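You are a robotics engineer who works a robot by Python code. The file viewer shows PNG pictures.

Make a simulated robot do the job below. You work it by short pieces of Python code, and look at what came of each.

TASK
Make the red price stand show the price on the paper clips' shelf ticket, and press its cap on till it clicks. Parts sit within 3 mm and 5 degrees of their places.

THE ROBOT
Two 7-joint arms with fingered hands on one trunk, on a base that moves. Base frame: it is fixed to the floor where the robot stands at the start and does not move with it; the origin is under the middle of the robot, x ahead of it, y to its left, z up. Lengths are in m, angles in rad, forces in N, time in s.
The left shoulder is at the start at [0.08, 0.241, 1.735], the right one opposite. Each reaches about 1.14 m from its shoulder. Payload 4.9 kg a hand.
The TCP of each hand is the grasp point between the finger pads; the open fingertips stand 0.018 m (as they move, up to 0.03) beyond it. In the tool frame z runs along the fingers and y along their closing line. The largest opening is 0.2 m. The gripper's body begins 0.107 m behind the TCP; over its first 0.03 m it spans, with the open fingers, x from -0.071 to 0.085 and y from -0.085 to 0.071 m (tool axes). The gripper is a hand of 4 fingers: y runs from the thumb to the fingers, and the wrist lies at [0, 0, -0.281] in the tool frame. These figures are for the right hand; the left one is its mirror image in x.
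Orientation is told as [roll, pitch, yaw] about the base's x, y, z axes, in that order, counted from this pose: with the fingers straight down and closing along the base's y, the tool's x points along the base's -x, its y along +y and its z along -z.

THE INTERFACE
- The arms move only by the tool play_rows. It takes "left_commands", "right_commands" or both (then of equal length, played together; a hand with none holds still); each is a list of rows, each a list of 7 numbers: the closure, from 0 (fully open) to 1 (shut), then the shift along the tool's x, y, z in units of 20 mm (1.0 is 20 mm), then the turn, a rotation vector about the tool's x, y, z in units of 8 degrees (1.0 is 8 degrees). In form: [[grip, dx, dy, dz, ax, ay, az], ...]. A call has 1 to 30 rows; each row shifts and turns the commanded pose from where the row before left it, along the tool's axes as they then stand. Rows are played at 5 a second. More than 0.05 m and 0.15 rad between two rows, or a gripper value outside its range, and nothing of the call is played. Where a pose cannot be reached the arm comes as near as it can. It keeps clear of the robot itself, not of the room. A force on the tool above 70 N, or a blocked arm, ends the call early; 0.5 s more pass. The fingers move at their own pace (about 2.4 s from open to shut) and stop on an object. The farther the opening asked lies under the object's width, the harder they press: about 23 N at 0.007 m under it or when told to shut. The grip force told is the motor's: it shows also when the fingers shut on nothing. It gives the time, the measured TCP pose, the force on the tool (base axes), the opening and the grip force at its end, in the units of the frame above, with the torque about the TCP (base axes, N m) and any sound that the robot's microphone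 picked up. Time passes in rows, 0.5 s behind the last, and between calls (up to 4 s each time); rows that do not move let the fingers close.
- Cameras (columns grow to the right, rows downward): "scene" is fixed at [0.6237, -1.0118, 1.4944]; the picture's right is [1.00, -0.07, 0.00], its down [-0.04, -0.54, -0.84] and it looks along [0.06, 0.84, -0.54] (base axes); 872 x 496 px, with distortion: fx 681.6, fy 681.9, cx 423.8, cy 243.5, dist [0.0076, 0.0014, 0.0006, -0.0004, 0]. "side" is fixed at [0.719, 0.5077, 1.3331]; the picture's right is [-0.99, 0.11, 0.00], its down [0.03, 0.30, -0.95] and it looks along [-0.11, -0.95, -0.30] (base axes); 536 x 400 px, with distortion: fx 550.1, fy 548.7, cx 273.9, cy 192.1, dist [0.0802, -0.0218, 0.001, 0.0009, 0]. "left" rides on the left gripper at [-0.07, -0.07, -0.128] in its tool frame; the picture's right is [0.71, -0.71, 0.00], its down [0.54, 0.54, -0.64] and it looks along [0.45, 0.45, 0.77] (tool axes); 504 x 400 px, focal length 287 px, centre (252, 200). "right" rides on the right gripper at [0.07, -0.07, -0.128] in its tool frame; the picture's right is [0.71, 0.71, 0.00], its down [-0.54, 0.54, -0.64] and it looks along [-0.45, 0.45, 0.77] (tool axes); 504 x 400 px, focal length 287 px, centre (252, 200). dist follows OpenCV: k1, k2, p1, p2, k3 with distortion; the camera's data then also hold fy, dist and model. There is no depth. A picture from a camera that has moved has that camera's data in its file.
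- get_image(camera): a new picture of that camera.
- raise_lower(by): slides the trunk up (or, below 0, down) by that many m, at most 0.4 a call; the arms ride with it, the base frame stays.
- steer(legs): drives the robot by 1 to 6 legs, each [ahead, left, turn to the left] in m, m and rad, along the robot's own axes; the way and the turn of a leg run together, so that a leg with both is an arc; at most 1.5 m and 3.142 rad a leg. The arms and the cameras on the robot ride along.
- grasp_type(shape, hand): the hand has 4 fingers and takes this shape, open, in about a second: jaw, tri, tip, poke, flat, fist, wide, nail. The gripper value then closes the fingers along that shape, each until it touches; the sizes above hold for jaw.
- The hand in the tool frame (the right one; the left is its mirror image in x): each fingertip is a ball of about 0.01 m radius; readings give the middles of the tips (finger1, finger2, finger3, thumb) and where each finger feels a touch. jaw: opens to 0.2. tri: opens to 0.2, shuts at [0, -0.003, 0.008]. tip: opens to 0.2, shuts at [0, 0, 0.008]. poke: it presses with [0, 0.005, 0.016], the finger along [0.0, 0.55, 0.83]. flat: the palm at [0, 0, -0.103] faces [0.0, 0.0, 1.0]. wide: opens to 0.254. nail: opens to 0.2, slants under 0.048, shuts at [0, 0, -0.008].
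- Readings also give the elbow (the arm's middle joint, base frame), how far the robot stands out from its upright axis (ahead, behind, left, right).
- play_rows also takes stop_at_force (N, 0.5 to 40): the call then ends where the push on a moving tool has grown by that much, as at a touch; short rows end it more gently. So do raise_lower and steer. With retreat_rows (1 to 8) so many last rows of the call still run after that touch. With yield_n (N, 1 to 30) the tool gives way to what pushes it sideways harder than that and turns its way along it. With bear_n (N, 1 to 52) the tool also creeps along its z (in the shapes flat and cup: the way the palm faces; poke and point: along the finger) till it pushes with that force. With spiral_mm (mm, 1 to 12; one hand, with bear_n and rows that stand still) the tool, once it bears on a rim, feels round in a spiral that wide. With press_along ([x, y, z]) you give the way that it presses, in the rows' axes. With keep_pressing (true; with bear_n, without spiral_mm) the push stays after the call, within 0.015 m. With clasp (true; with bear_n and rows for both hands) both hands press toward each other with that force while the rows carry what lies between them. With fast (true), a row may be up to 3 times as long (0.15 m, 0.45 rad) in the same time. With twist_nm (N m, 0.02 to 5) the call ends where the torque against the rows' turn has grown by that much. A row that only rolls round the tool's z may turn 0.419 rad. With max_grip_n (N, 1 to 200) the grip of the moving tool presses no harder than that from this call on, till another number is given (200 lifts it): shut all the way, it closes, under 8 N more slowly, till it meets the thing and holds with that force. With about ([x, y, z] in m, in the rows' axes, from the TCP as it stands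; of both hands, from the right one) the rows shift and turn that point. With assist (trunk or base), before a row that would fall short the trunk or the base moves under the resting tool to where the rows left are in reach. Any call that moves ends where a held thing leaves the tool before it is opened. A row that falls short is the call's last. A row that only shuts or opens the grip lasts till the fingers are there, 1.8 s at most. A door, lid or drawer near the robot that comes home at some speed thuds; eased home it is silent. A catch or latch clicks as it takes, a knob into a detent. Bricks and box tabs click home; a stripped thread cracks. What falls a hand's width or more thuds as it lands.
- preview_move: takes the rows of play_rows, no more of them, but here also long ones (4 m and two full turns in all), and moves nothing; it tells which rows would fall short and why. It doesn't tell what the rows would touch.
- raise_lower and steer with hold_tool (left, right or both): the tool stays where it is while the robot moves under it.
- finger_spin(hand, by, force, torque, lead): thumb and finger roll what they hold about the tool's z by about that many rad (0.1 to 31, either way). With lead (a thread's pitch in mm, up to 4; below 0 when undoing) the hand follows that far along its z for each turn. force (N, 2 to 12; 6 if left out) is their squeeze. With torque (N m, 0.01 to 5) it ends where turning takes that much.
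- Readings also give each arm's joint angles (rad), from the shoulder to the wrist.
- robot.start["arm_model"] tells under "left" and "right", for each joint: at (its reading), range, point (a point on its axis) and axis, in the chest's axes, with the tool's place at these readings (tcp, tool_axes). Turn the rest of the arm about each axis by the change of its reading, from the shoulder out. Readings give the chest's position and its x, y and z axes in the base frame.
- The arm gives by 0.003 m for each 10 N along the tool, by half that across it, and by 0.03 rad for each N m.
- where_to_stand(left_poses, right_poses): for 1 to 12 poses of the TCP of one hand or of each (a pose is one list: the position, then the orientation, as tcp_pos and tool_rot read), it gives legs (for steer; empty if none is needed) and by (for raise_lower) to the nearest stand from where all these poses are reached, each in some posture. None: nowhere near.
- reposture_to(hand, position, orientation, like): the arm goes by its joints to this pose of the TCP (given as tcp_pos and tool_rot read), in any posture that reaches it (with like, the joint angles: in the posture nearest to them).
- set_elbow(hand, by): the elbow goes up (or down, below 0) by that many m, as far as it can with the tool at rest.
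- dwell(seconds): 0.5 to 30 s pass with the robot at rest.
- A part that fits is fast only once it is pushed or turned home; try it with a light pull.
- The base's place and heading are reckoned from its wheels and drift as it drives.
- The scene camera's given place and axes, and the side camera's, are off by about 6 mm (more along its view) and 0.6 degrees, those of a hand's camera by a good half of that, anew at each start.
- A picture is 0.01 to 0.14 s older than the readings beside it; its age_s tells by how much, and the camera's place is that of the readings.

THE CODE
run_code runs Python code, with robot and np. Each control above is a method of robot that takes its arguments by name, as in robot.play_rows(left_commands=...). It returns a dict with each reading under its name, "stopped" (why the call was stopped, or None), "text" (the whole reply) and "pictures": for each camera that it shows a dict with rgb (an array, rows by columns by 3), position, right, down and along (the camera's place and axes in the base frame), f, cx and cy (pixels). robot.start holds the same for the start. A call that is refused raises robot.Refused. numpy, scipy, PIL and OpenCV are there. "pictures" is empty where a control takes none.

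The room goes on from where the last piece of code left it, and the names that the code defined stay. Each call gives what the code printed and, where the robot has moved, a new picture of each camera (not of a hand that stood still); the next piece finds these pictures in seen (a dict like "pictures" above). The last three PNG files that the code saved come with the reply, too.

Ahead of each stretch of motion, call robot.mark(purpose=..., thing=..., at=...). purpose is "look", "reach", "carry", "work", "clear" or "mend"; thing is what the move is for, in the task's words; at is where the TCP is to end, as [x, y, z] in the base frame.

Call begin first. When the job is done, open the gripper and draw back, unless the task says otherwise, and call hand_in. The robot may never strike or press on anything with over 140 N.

Request:
begin()

```text
The code runs in /workdir/runs/start0.
time: 0.0
left_tcp_pos: [0.5866, -0.004, 1.1631]
left_tool_rot: [0.001, 0.0, 0.0]
left_contact_force: [-0.3, -0.1, -0.4]
left_moment: [-0.03, -0.01, 0.03]
left_grip_width: 0.1999
left_gripper_force: 0.0
left_shape: jaw
left_fingertips: [[-0.1098, 0.0005, 0.0082], [0.0004, 0.1101, 0.0082], [0.1102, 0.0002, 0.0078], [-0.0005, -0.11, 0.0077]]
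left_joint angles: [-0.476, 0.284, 0.033, 1.7, -0.01, -1.984, 2.012]
left_elbow: [0.2283, 0.1663, 1.3162]
right_tcp_pos: [0.3694, -0.4568, 1.1463]
right_tool_rot: [0.001, 0.0, 0.0]
right_contact_force: [0.2, -0.4, -0.1]
right_moment: [0.01, -0.01, 0.02]
right_grip_width: 0.1998
right_gripper_force: 0.1
right_shape: jaw
right_fingertips: [[0.1089, -0.0004, 0.0077], [0.0002, 0.1084, 0.0076], [-0.1079, -0.0001, 0.0085], [-0.0001, -0.11, 0.0084]]
right_joint angles: [0.038, -0.194, 0.529, 2.182, 0.108, -2.011, -2.084]
right_elbow: [0.0272, -0.2607, 1.2888]
trunk travel left (down, up): [-0.753, 0.087]
robot x, y, heading: [-0.0008, -0.0003, 0.0]
stands out: [0.709, 0.3, 0.344, 0.578]
chest position: [0.0036, -0.0024, 1.7342]
chest axes: [[1.0, 0.0, -0.0026], [0.0, 1.0, 0.0013], [0.0026, -0.0013, 1.0]]
at 0 s; pictures: scene, right, left, side
```

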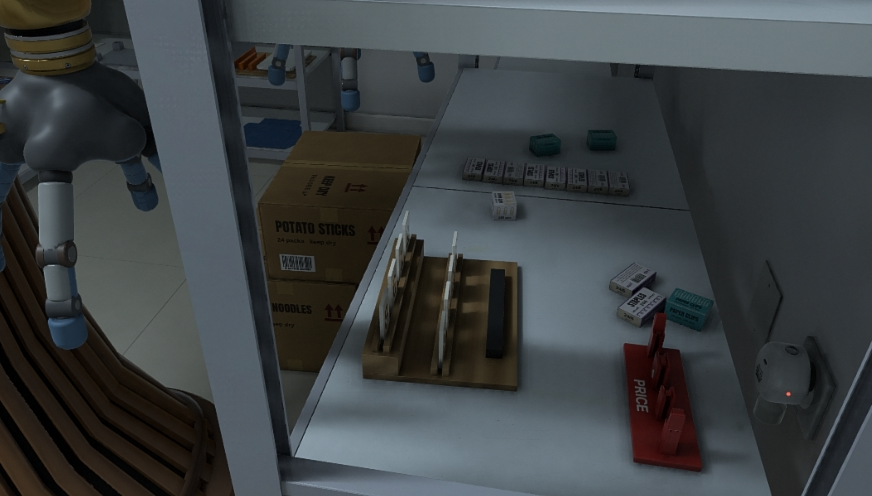

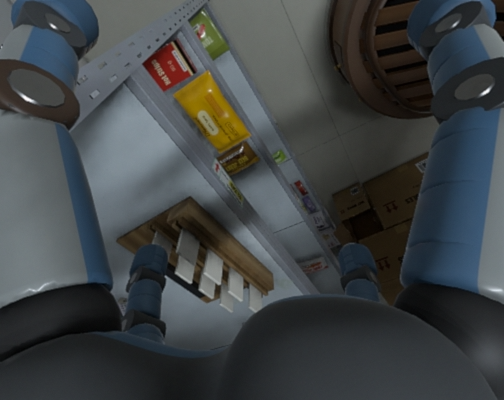

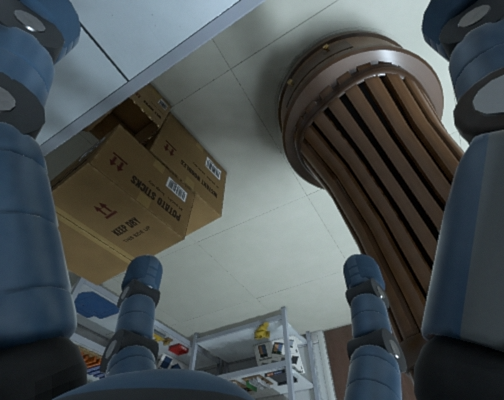

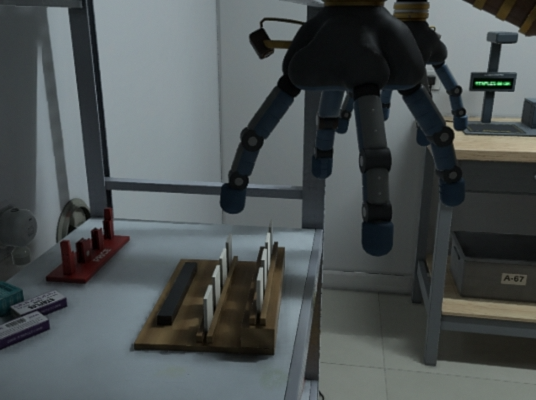

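```python
from PIL import Image
import os
print(robot.start.keys())
print(robot.start['text'])
P=robot.start['pictures']
for k,v in P.items():
    print(k,{a:(b if a!='rgb' else b.shape) for a,b in v.items()})
    Image.fromarray(v['rgb']).save(f'start_{k}.png')
def crop(p,box,s,name,gamma=1.0):
    im=p['rgb'] if isinstance(p,dict) else p
    im=(255*(im/255.)**gamma).astype(np.uint8)
    I=Image.fromarray(im).crop(box)
    I=I.resize((int(I.width*s),int(I.height*s)),Image.BICUBIC); I.save(name)
crop(P['scene'],(340,170,760,496),3,'a.png',0.6)
crop(P['side'],(0,180,340,400),4,'b.png',0.6)
crop(P['right'],(90,0,350,330),4,'c.png',0.7)
print(robot.start['arm_model'])
print(os.getcwd())
```

```text
dict_keys(['stopped', 'text', 'time', 'left_tcp_pos', 'left_tool_rot', 'left_contact_force', 'left_moment', 'left_grip_width', 'left_gripper_force', 'left_shape', 'left_fingertips', 'left_joint angles', 'left_elbow', 'right_tcp_pos', 'right_tool_rot', 'right_contact_force', 'right_moment', 'right_grip_width', 'right_gripper_force', 'right_shape', 'right_fingertips', 'right_joint angles', 'right_elbow', 'trunk travel left (down, up)', 'robot x, y, heading', 'stands out', 'chest position', 'chest axes', 'pictures', 'arm_model'])
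time: 0.0
left_tcp_pos: [0.5866, -0.004, 1.1631]
left_tool_rot: [0.001, 0.0, 0.0]
left_contact_force: [-0.3, -0.1, -0.4]
left_moment: [-0.03, -0.01, 0.03]
left_grip_width: 0.1999
left_gripper_force: 0.0
left_shape: jaw
left_fingertips: [[-0.1098, 0.0005, 0.0082], [0.0004, 0.1101, 0.0082], [0.1102, 0.0002, 0.0078], [-0.0005, -0.11, 0.0077]]
left_joint angles: [-0.476, 0.284, 0.033, 1.7, -0.01, -1.984, 2.012]
left_elbow: [0.2283, 0.1663, 1.3162]
right_tcp_pos: [0.3694, -0.4568, 1.1463]
right_tool_rot: [0.001, 0.0, 0.0]
right_contact_force: [0.2, -0.4, -0.1]
right_moment: [0.01, -0.01, 0.02]
right_grip_width: 0.1998
right_gripper_force: 0.1
right_shape: jaw
right_fingertips: [[0.1089, -0.0004, 0.0077], [0.0002, 0.1084, 0.0076], [-0.1079, -0.0001, 0.0085], [-0.0001, -0.11, 0.0084]]
right_joint angles: [0.038, -0.194, 0.529, 2.182, 0.108, -2.011, -2.084]
right_elbow: [0.0272, -0.2607, 1.2888]
trunk travel left (down, up): [-0.753, 0.087]
robot x, y, heading: [-0.0008, -0.0003, 0.0]
stands out: [0.709, 0.3, 0.344, 0.578]
chest position: [0.0036, -0.0024, 1.7342]
chest axes: [[1.0, 0.0, -0.0026], [0.0, 1.0, 0.0013], [0.0026, -0.0013, 1.0]]
scene {'position': array([ 0.6237, -1.0118,  1.4944]), 'right': array([ 0.9978, -0.0656,  0.    ]), 'down': array([-0.0352, -0.5351, -0.8441]), 'along': array([ 0.0554,  0.8423, -0.5362]), 'f': 681.6, 'cx': 423.8, 'cy': 243.5, 'fy': 681.9, 'dist': array([ 0.0076,  0.0014,  0.0006, -0.0004,  0.    ]), 'model': 'radial', 'age_s': 0.087, 'rgb': (496, 872, 3)}
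right {'position': array([ 0.2991, -0.526 ,  1.2744]), 'right': array([-7.070e-01,  7.072e-01,  6.000e-04]), 'down': array([0.5417, 0.541 , 0.6434]), 'along': array([ 0.4547,  0.4552, -0.7656]), 'f': 287.1, 'cx': 252.0, 'cy': 200.0, 'age_s': 0.093, 'rgb': (400, 504, 3)}
left {'position': array([ 0.6566, -0.0733,  1.2924]), 'right': array([-0.7068, -0.7074,  0.0009]), 'down': array([-0.5409,  0.5414,  0.6437]), 'along': array([-0.4558,  0.4546, -0.7652]), 'f': 287.1, 'cx': 252.0, 'cy': 200.0, 'age_s': 0.112, 'rgb': (400, 504, 3)}
side {'position': array([0.719 , 0.5077, 1.3331]), 'right': array([-0.9935,  0.1138,  0.    ]), 'down': array([ 0.0341,  0.2977, -0.9541]), 'along': array([-0.1086, -0.9479, -0.2996]), 'f': 550.1, 'cx': 273.9, 'cy': 192.1, 'fy': 548.7, 'dist': array([ 0.0802, -0.0218,  0.001 ,  0.0009,  0.    ]), 'model': 'radial', 'age_s': 0.079, 'rgb': (400, 536, 3)}
{'left': {'at': [-0.47665, 0.28519, 0.03299, 1.7003, -0.01047, -1.98374, 2.01149], 'range': [[-1.8675, 1.8675], [-1.15192, 2.16421], [-2.56563, 2.56563], [0.03491, 2.56563], [-2.86234, 2.86234], [-2.00713, 2.00713], [-3.00197, 3.00197]], 'point': [[0.0752, 0.2433, 0.1103], [0.0755, 0.2432, 0.0], [0.1093, 0.2257, -0.1286], [0.2243, 0.1679, -0.417], [0.3485, 0.1088, -0.4013], [0.5805, -0.0007, -0.2875], [0.5808, -0.0008, -0.3575]], 'axis': [[-0.0026, 0.0013, 1.0], [-0.4588, -0.8886, -0.0001], [-0.2525, 0.1303, 0.9588], [-0.4305, -0.9026, 0.0093], [-0.8267, 0.3901, -0.4053], [-0.4266, -0.9044, -0.0003], [-0.0041, 0.0016, 1.0]], 'slides': [False, False, False, False, False, False, False], 'tcp': [0.5817, -0.0011, -0.5682], 'tool_axes': [[-1.0, 0.0, -0.0041], [0.0001, 1.0, -0.0016], [0.0041, -0.0016, -1.0]]}, 'right': {'at': [0.03787, -0.19338, 0.52883, 2.18131, 0.10804, -2.00975, -2.08322], 'range': [[-1.8675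, 1.8675], [-1.15192, 2.16421], [-2.56563, 2.56563], [0.03491, 2.56563], [-2.86234, 2.86234], [-2.00713, 2.00713], [-3.00197, 3.00197]], 'point': [[0.0752, -0.2386, 0.111], [0.0755, -0.2387, 0.0006], [0.05, -0.2379, -0.1311], [0.025, -0.2582, -0.4452], [0.1422, -0.3293, -0.4257], [0.3631, -0.4537, -0.3052], [0.3634, -0.4538, -0.3752]], 'axis': [[0.0026, -0.0013, -1.0], [-0.0379, -0.9993, 0.0012], [-0.1895, 0.006, -0.9819], [-0.5278, -0.8438, 0.0967], [0.787, -0.4431, 0.4292], [-0.4903, -0.8716, -0.0007], [0.0044, -0.0017, -1.0]], 'slides': [False, False, False, False, False, False, False], 'tcp': [0.3643, -0.4541, -0.5859], 'tool_axes': [[-1.0, 0.0, -0.0044], [0.0, 1.0, -0.0017], [0.0044, -0.0017, -1.0]]}}
/workdir/runs/start0
at 0 s; pictures: a.png, b.png, c.png
```

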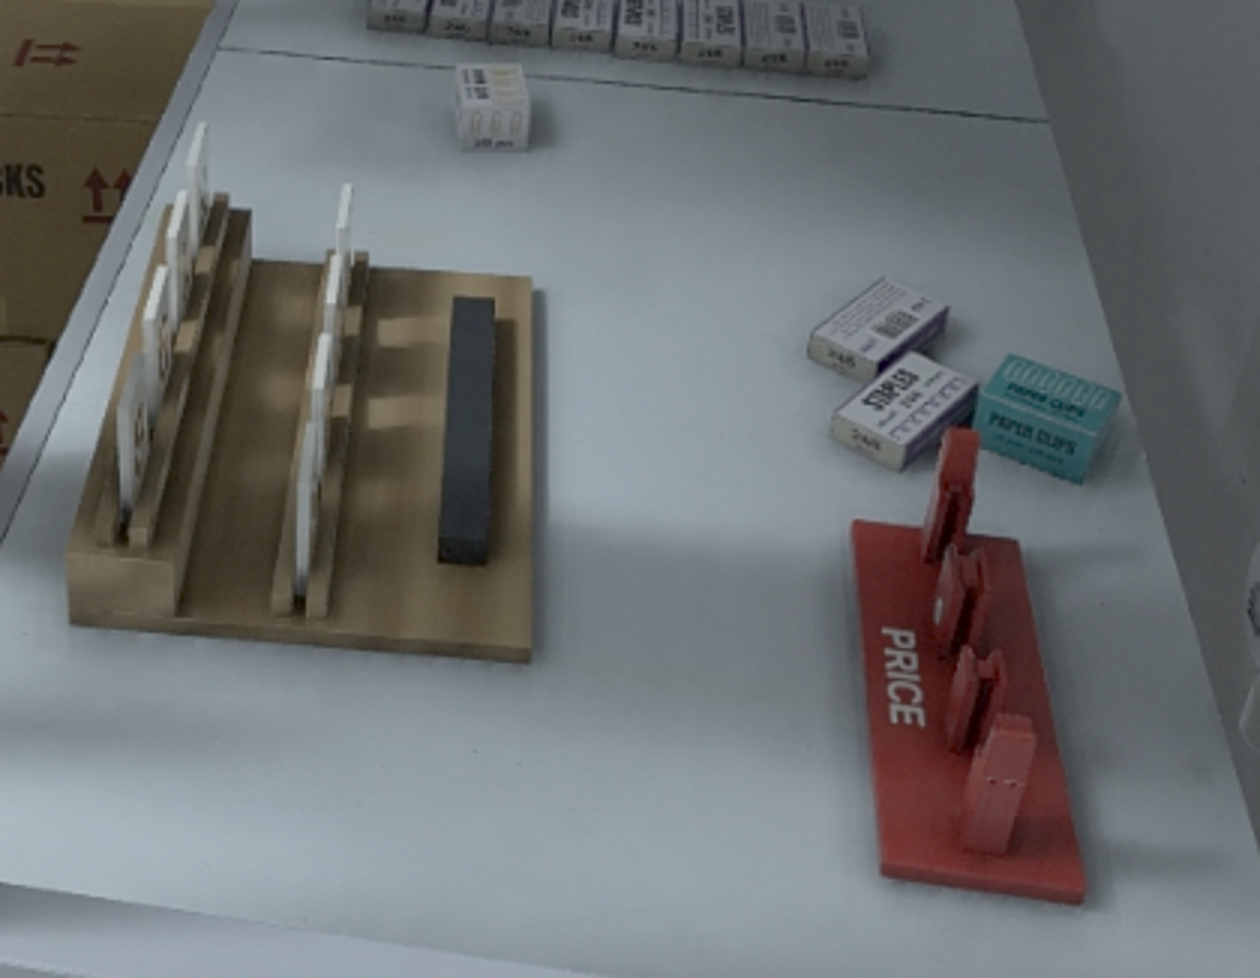

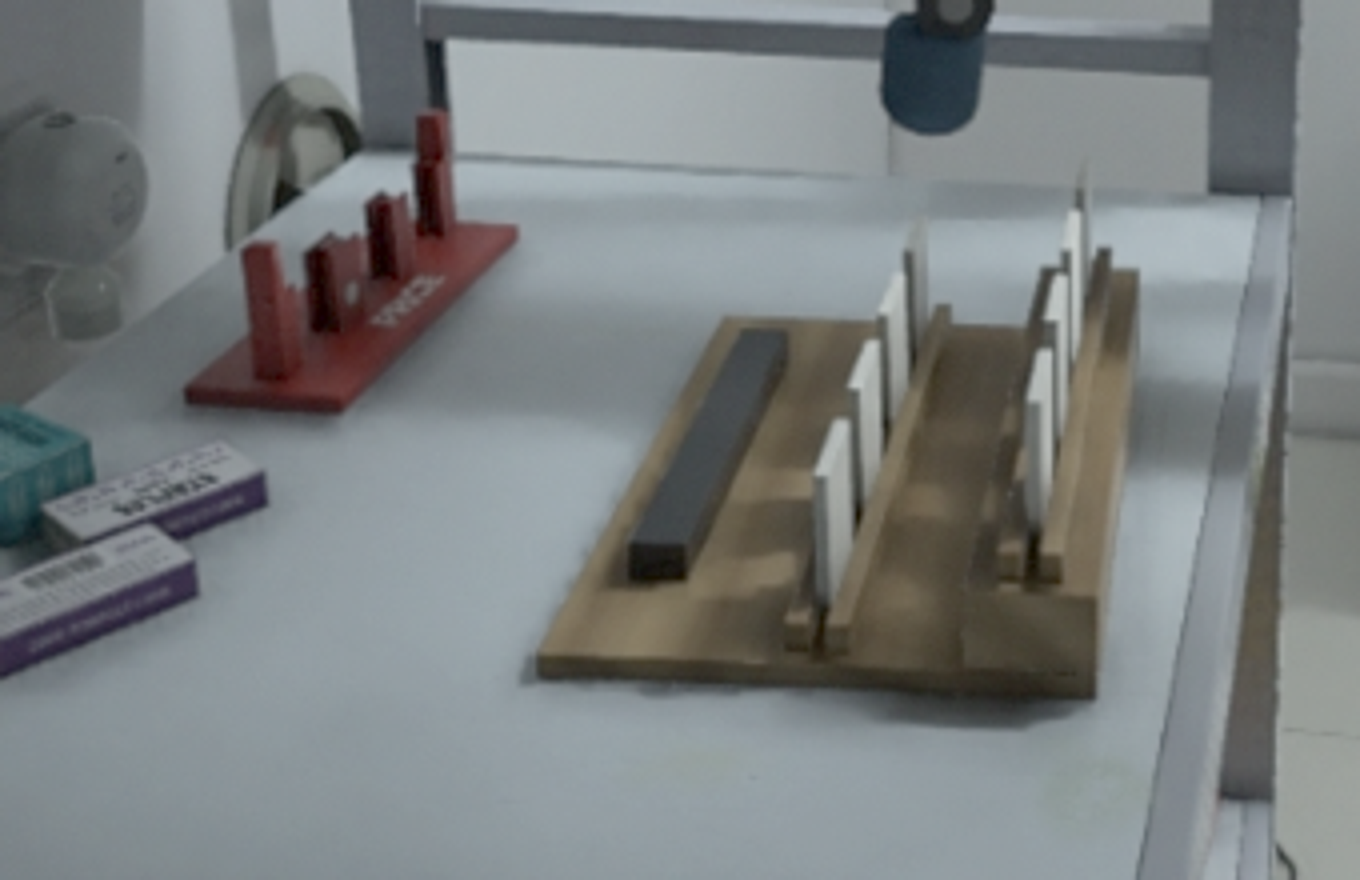

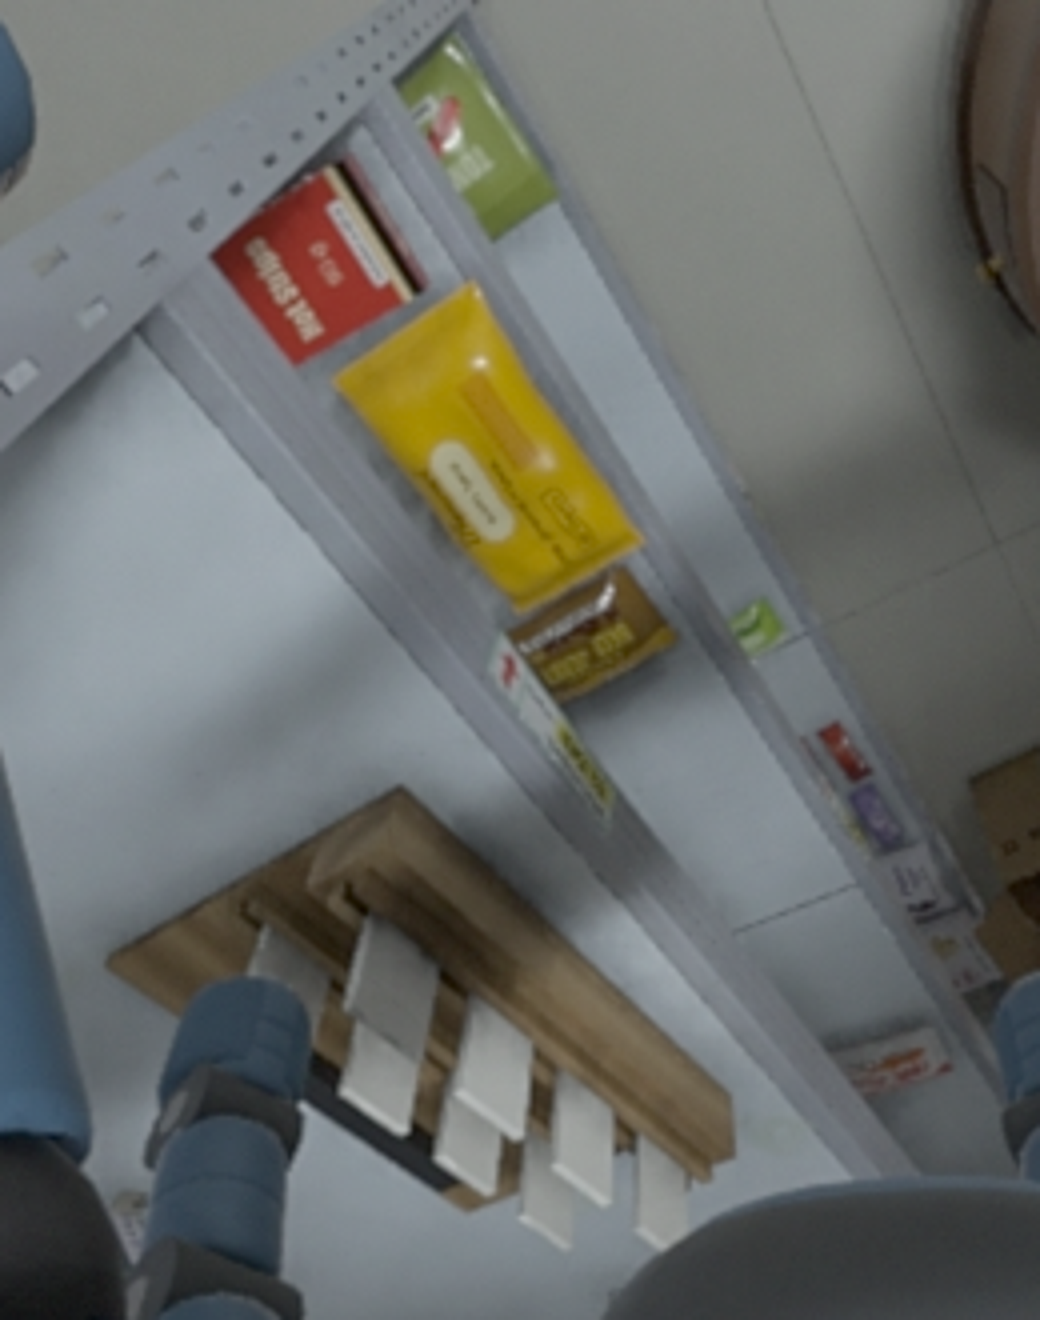

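```python
import cv2
from scipy.spatial.transform import Rotation as Rot
from scipy.optimize import least_squares
np.set_printoptions(precision=4,suppress=True,linewidth=150)
def Kd(p):
    K=np.array([[p['f'],0,p['cx']],[0,p.get('fy',p['f']),p['cy']],[0,0,1.]])
    return K,np.array(p.get('dist',np.zeros(5)),float)
def Rc(p):
    M=np.array([p['right'],p['down'],p['along']],float)
    U,S,Vt=np.linalg.svd(M); return U@Vt
def ray(p,u,v):
    K,d=Kd(p); n=cv2.undistortPoints(np.array([[[u,v]]],float),K,d)[0,0]
    r=Rc(p).T@np.array([n[0],n[1],1]); return np.array(p['position'],float),r/np.linalg.norm(r)
def proj(p,X):
    K,d=Kd(p); X=np.atleast_2d(X).astype(float)
    c=(Rc(p)@(X-p['position']).T).T
    return cv2.projectPoints(c,np.zeros(3),np.zeros(3),K,d)[0][:,0]
def tri(*obs):
    A=np.zeros((3,3));b=np.zeros(3);rs=[]
    for p,u,v in obs:
        o,r=ray(p,u,v);M=np.eye(3)-np.outer(r,r);A+=M;b+=M@o;rs.append((o,M))
    X=np.linalg.solve(A,b);return X,[round(float(np.linalg.norm(M@(X-o))),4) for o,M in rs]
def onz(p,u,v,z):
    o,r=ray(p,u,v);return o+r*(z-o[2])/r[2]
def onx(p,u,v,x):
    o,r=ray(p,u,v);return o+r*(x-o[0])/r[0]
S=P['scene'];D=P['side'];R0=P['right']
sa=lambda x,y:(S,340+x/3-.5,170+y/3-.5)
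sb=lambda x,y:(D,x/4-.5,180+y/4-.5)
sc=lambda x,y:(R0,90+x/4-.5,y/4-.5)
print('board far +x top',tri(sa(532,277),sb(538,657)))
print('board near +x top',tri(sa(531,648),sb(727,318),sc(108,962)))
print('step near -x top',tri(sa(68,553),sb(1138,270)))
print('step far -x top',tri(sa(168,207),sb(1097,598)))
print('stand near -x top',tri(sa(882,862),sb(518,227)))
print('stand far -x top',tri(sa(851,521),sb(343,397)))
print('stand far +x top',tri(sa(1019,540),sb(186,390)))
print('post far top',tri(sa(962,431),sb(261,245)))
print('post near top',tri(sa(1015,720),sb(432,112)))
print('cap far top',tri(sa(474,298),sb(658,546)))
print('cap near top',tri(sa(463,538),sb(764,331)))
print('tile A far',tri(sa(203,124),sb(1034,400)))
print('tile B far',tri(sa(348,184),sb(821,473)))
print('shelf',onz(S,290,457,0.94),onz(S,470,70,0.94))
crop(S,(0,0,872,496),1.7,'a.png',0.6)
crop(D,(0,0,536,400),2.5,'b.png',0.7)
crop(R0,(200,145,255,215),16,'c.png',0.8)
```

```text
board far +x top (array([ 0.8268, -0.1594,  0.914 ]), [0.0048, 0.0048])
board near +x top (array([ 0.7752, -0.4208,  0.9116]), [0.0011, 0.0089, 0.0081])
step near -x top (array([ 0.5943, -0.3915,  0.9458]), [0.0036, 0.0036])
step far -x top (array([ 0.6424, -0.1288,  0.9427]), [0.0039, 0.0039])
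stand near -x top (array([ 0.8829, -0.5383,  0.9186]), [0.006, 0.006])
stand far -x top (array([ 0.9292, -0.3573,  0.9177]), [0.0058, 0.0058])
stand far +x top (array([ 0.9958, -0.3733,  0.9173]), [0.005, 0.005])
post far top (array([ 0.9595, -0.3748,  0.9794]), [0.0057, 0.0057])
post near top (array([ 0.9188, -0.5338,  0.9818]), [0.0051, 0.0051])
cap far top (array([ 0.7897, -0.1996,  0.93  ]), [0.0048, 0.0048])
cap near top (array([ 0.7577, -0.3747,  0.9312]), [0.0051, 0.0051])
tile A far (array([ 0.6603, -0.152 ,  1.0038]), [0.0043, 0.0043])
tile B far (array([ 0.7308, -0.1633,  0.9747]), [0.0048, 0.0048])
shelf [ 0.519  -0.5351  0.94  ] [0.8513 0.668  0.94  ]
at 0 s; pictures: a.png, b.png, c.png
```

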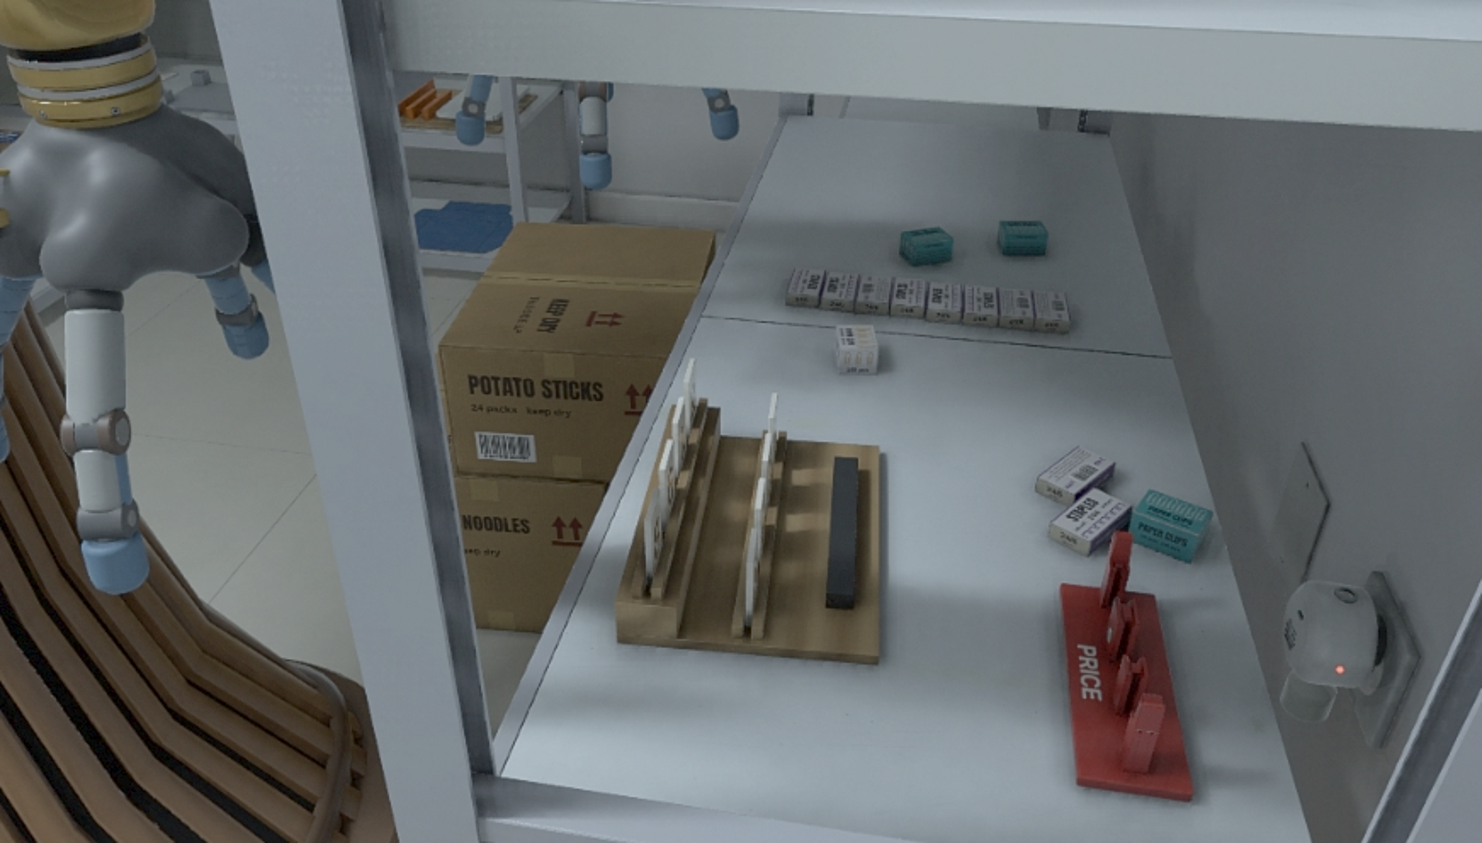

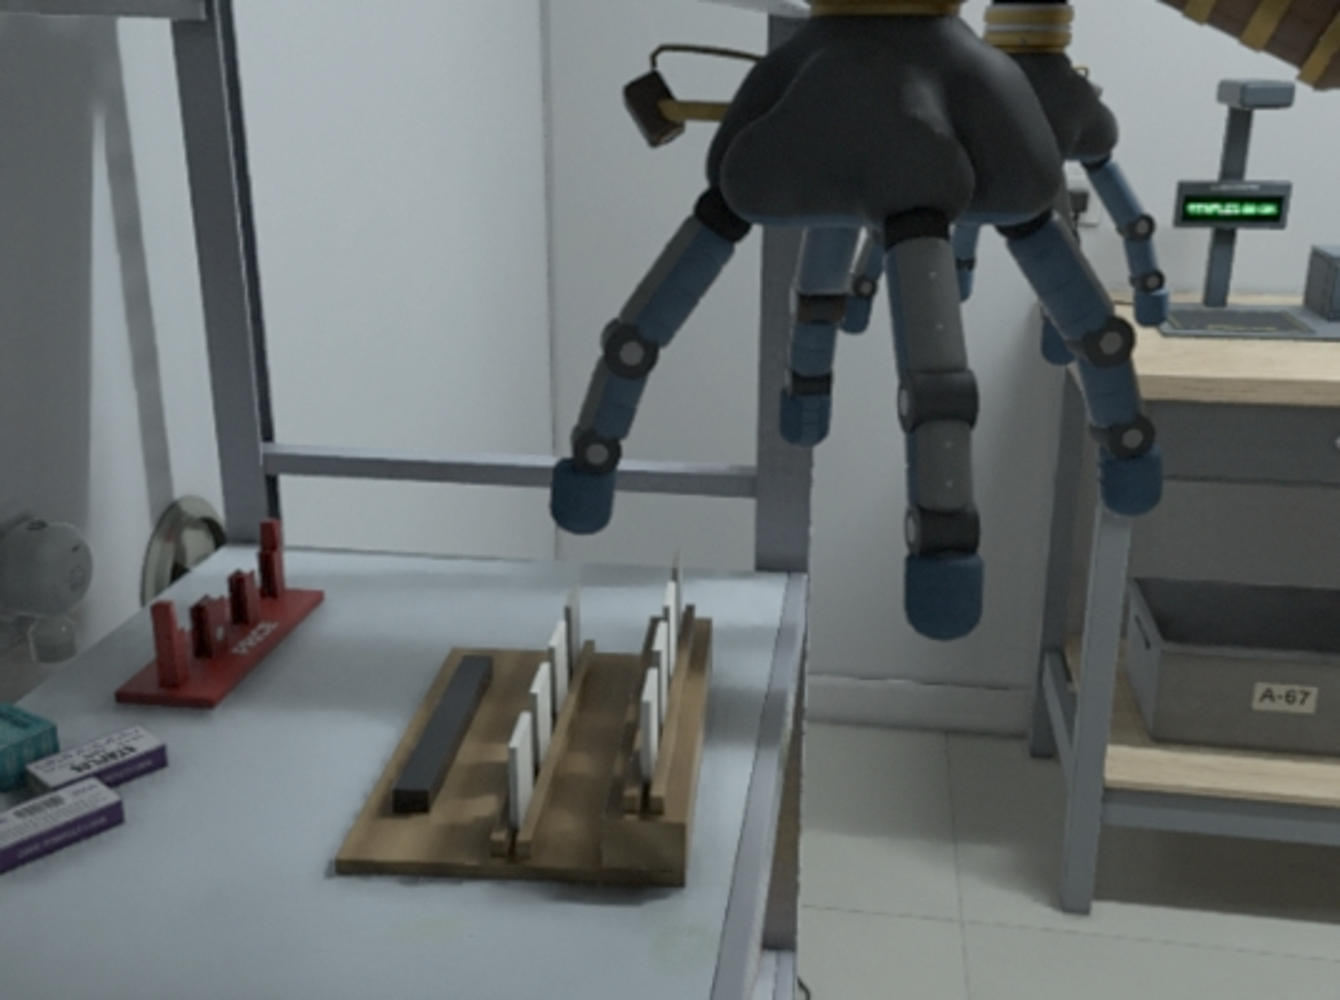

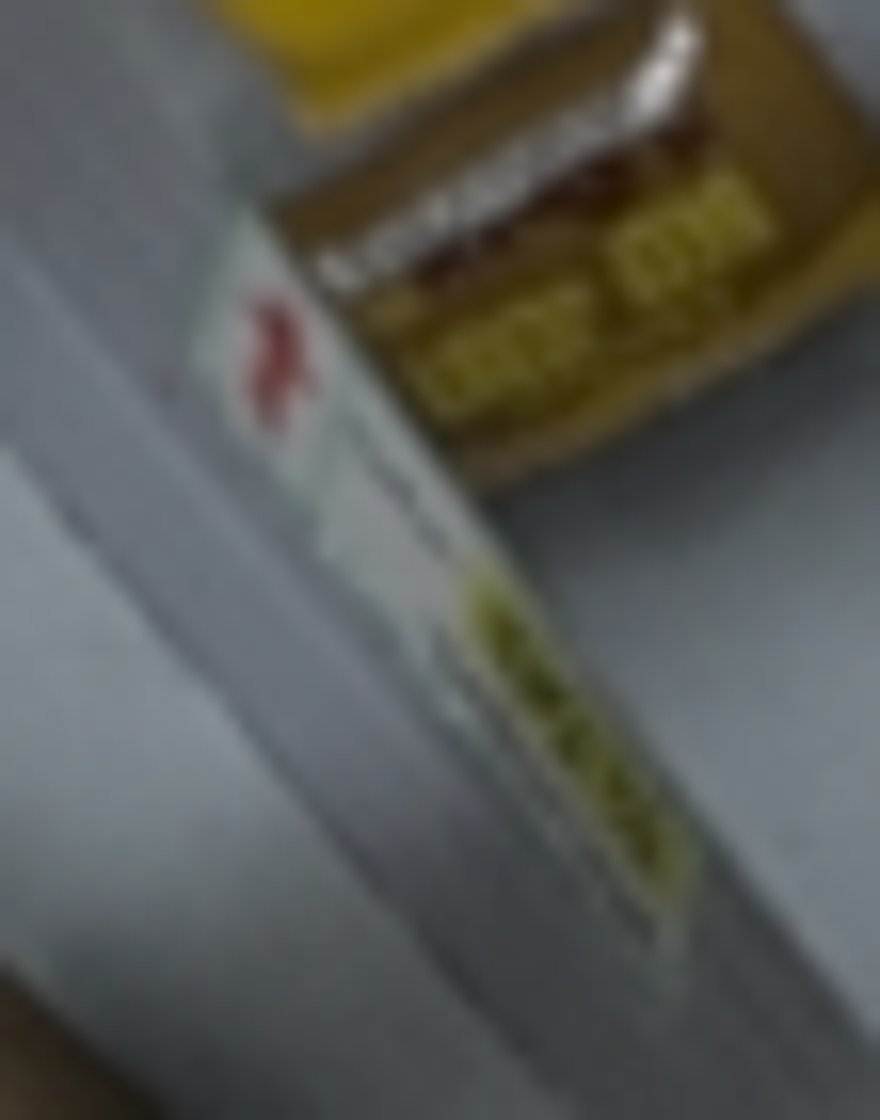

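```python
zs=0.908
for n,(u,v) in dict(frontpost_in=(302,227),frontpost_out=(322,230),backpost=(90,217.5),backpost2=(105,218),edge_near=(287,400),edge_near2=(303,400)).items(): print(n,onz(D,u,v,zs))
for n,(u,v) in dict(edge1=(297,456),edge2=(412,187),edge3=(463,68),back1=(690,211),back2=(770,495),back3=(654,80)).items(): print(n,onz(S,u,v,zs))
a=onz(S,297,456,zs);b=onz(S,463,68,zs);e=(b-a)/np.linalg.norm(b-a);print(e,np.degrees(np.arctan2(e[0],e[1])))
n=np.array([e[1],-e[0],0])
def onplane(p,u,v,X0,nn):
    o,r=ray(p,u,v);return o+r*((X0-o)@nn)/(r@nn)
X0=onz(D,302,227,zs)
for u,v in [(232,41),(872,76),(872,24),(500,1),(290,458),(290,482)]: print('scene beam',u,v,onplane(S,u,v,X0,e))
for u,v in [(323,6),(300,3),(80,7),(110,181),(110,189),(300,188),(300,198)]: print('side',u,v,onplane(D,u,v,X0,e))
for u,v in [(323,6),(300,3),(280,0)]: print('side front beam',u,v,onplane(D,u,v,a,n))
print('ticket',[onplane(R0,200+x/16-.5,145+y/16-.5,a-n*0.015,n) for x,y in [(250,205),(190,350),(320,510),(700,860),(670,1000),(470,560)]])
crop(D,(200,0,400,100),6,'a.png',0.7)
crop(S,(200,0,872,130),2.2,'b.png',0.7)
crop(P['left'],(0,0,504,400),2.5,'c.png',0.7)
```

```text
frontpost_in [ 0.5336 -0.5816  0.908 ]
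frontpost_out [ 0.4945 -0.5595  0.908 ]
backpost [ 0.9945 -0.6958  0.908 ]
backpost2 [ 0.9611 -0.6885  0.908 ]
edge_near [ 0.6419 -0.0319  0.908 ]
edge_near2 [ 0.6234 -0.0299  0.908 ]
edge1 [ 0.5203 -0.5067  0.908 ]
edge2 [0.6753 0.1047 0.908 ]
edge3 [0.8477 0.7828 0.908 ]
back1 [ 1.1517 -0.016   0.908 ]
back2 [ 1.0033 -0.5874  0.908 ]
back3 [1.3273 0.6537 0.908 ]
[0.2461 0.9692 0.    ] 14.245945047706076
scene beam 232 41 [ 0.5331 -0.5815  1.3738]
scene beam 872 76 [ 0.8866 -0.6713  1.3739]
scene beam 872 24 [ 0.8781 -0.6691  1.4008]
scene beam 500 1 [ 0.692  -0.6218  1.4046]
scene beam 290 458 [ 0.5288 -0.5804  0.9914]
scene beam 290 482 [ 0.5252 -0.5795  0.957 ]
side 323 6 [ 0.5024 -0.5737  1.3552]
side 300 3 [ 0.5445 -0.5844  1.3608]
side 80 7 [ 0.9674 -0.6918  1.3523]
side 110 181 [ 0.9425 -0.6854  0.9944]
side 110 189 [ 0.9441 -0.6859  0.976 ]
side 300 188 [ 0.5389 -0.583   0.9954]
side 300 198 [ 0.5386 -0.5829  0.9733]
side front beam 323 6 [ 0.4993 -0.5894  1.3556]
side front beam 300 3 [ 0.6191 -0.1177  1.349 ]
side front beam 280 0 [0.6619 0.0511 1.3469]
ticket [array([ 0.5368, -0.3809,  0.8341]), array([ 0.5356, -0.3856,  0.8696]), array([ 0.5414, -0.3625,  0.8697]), array([ 0.5603, -0.2884,  0.8495]), array([ 0.559 , -0.2934,  0.8799]), array([ 0.548 , -0.3368,  0.8474])]
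at 0 s; pictures: a.png, b.png, c.png
```

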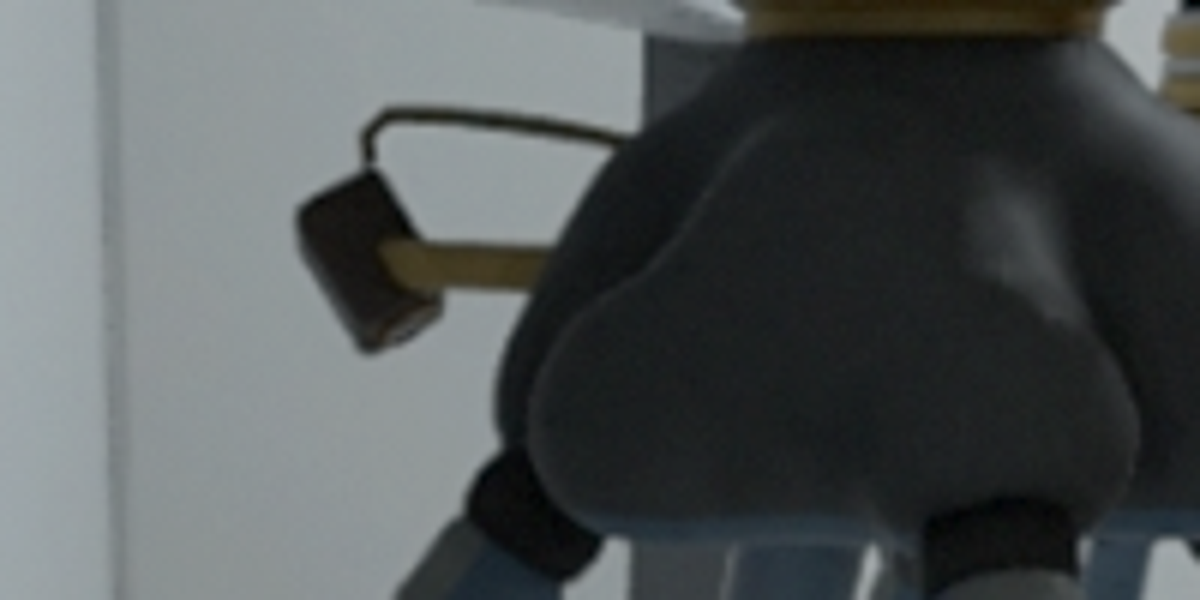

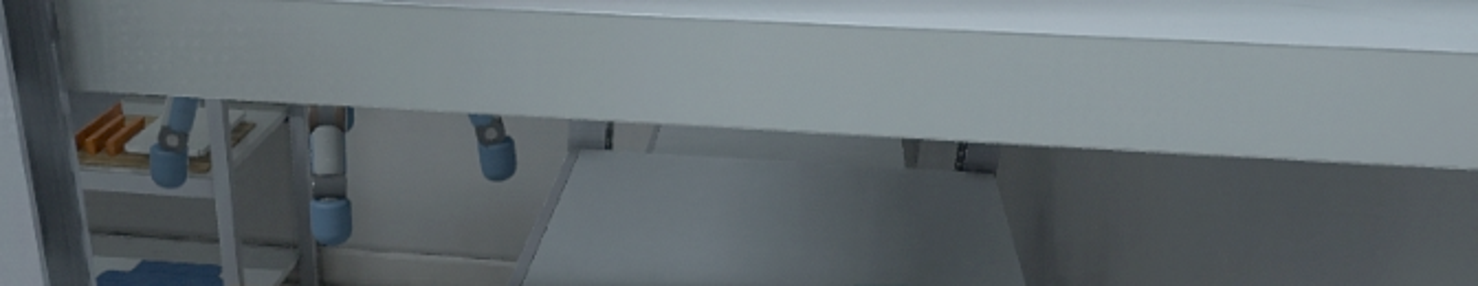

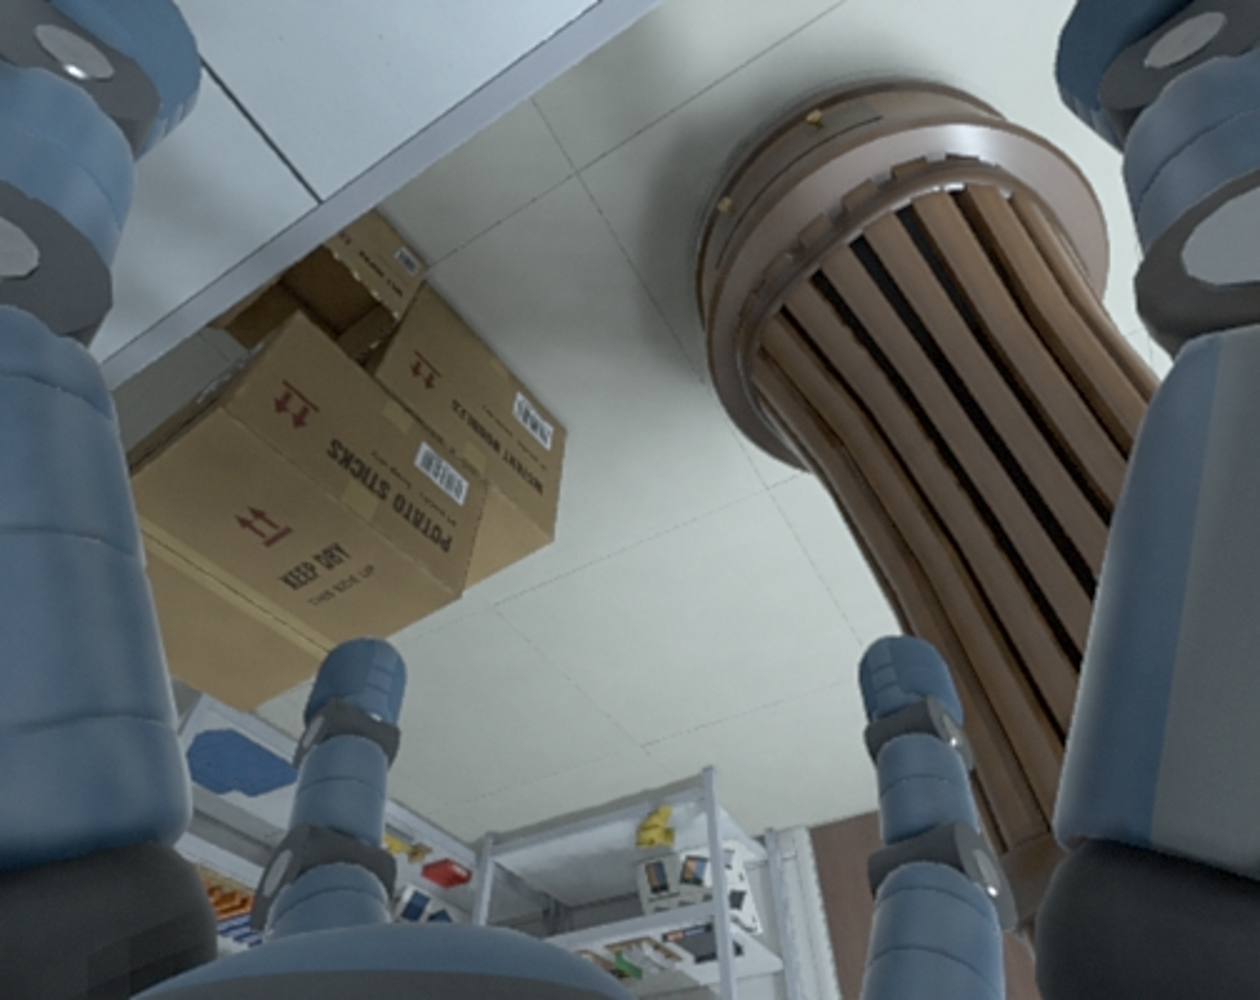

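```python
r=robot.preview_move(right_commands=[[0,0,2,5,0,0,2]])
print(r)
print(robot.where_to_stand(left_poses=[[0.93,-0.51,0.98,0,0,-1.82],[0.66,-0.17,1.0,0,0,1.39]]))
print(robot.where_to_stand(right_poses=[[0.93,-0.51,0.98,0,0,-1.82],[0.66,-0.17,1.0,0,0,1.39]]))
L0=P['left']
for u,v in [(553,540),(565,430),(430,278)]: print('carton floor',onz(L0,u/2.5,v/2.5,0),)
print('carton',tri((L0,462/2.5,595/2.5),(S,282,164)), tri((L0,487/2.5,482/2.5),(S,258,203)))
for u,v in [(268,368),(330,372)]: print('carton scene',onz(S,u,v,0))
for u,v in [(697,290),(760,130),(900,78),(760,445)]: print('base',onz(L0,u/2.5,v/2.5,0.1))
print([m for m in dir(robot) if not m.startswith('_')])
```

```text
{'stopped': None, 'text': 'every row is in reach\nright fingertips at the last pose, as now bent (base frame): [[0.264, -0.386, 1.039], [0.399, -0.311, 1.039], [0.474, -0.446, 1.039], [0.339, -0.522, 1.039]]', 'every row is in reach': '', 'right fingertips at the last pose, as now bent (base frame)': [[0.264, -0.386, 1.039], [0.399, -0.311, 1.039], [0.474, -0.446, 1.039], [0.339, -0.522, 1.039]], 'pictures': {}}
{'stopped': None, 'text': 'legs: [[0.225, -0.3, 0.0], [0.0, 0.0, -0.524]]\nby: -0.2', 'legs': [[0.225, -0.3, 0.0], [0.0, 0.0, -0.524]], 'by': -0.2, 'pictures': {}}
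{'stopped': None, 'text': 'legs: [[0.225, -0.075, 0.0]]\nby: -0.3', 'legs': [[0.225, -0.075, 0.0]], 'by': -0.3, 'pictures': {}}
carton floor [-0.07    0.9199  0.    ]
carton floor [0.1274 0.6537 0.    ]
carton floor [0.5339 0.5755 0.    ]
carton (array([0.3956, 0.4206, 0.8092]), [0.0035, 0.0035]) (array([0.3845, 0.3623, 0.7257]), [0.05, 0.05])
carton scene [0.2364 0.6333 0.    ]
carton scene [0.4336 0.6018 0.    ]
base [0.202  0.2145 0.1   ]
base [ 0.325  -0.0218  0.1   ]
base [ 0.2356 -0.2087  0.1   ]
base [-0.1375  0.3439  0.1   ]
['Refused', 'start']
at 0 s; pictures: scene, side
```

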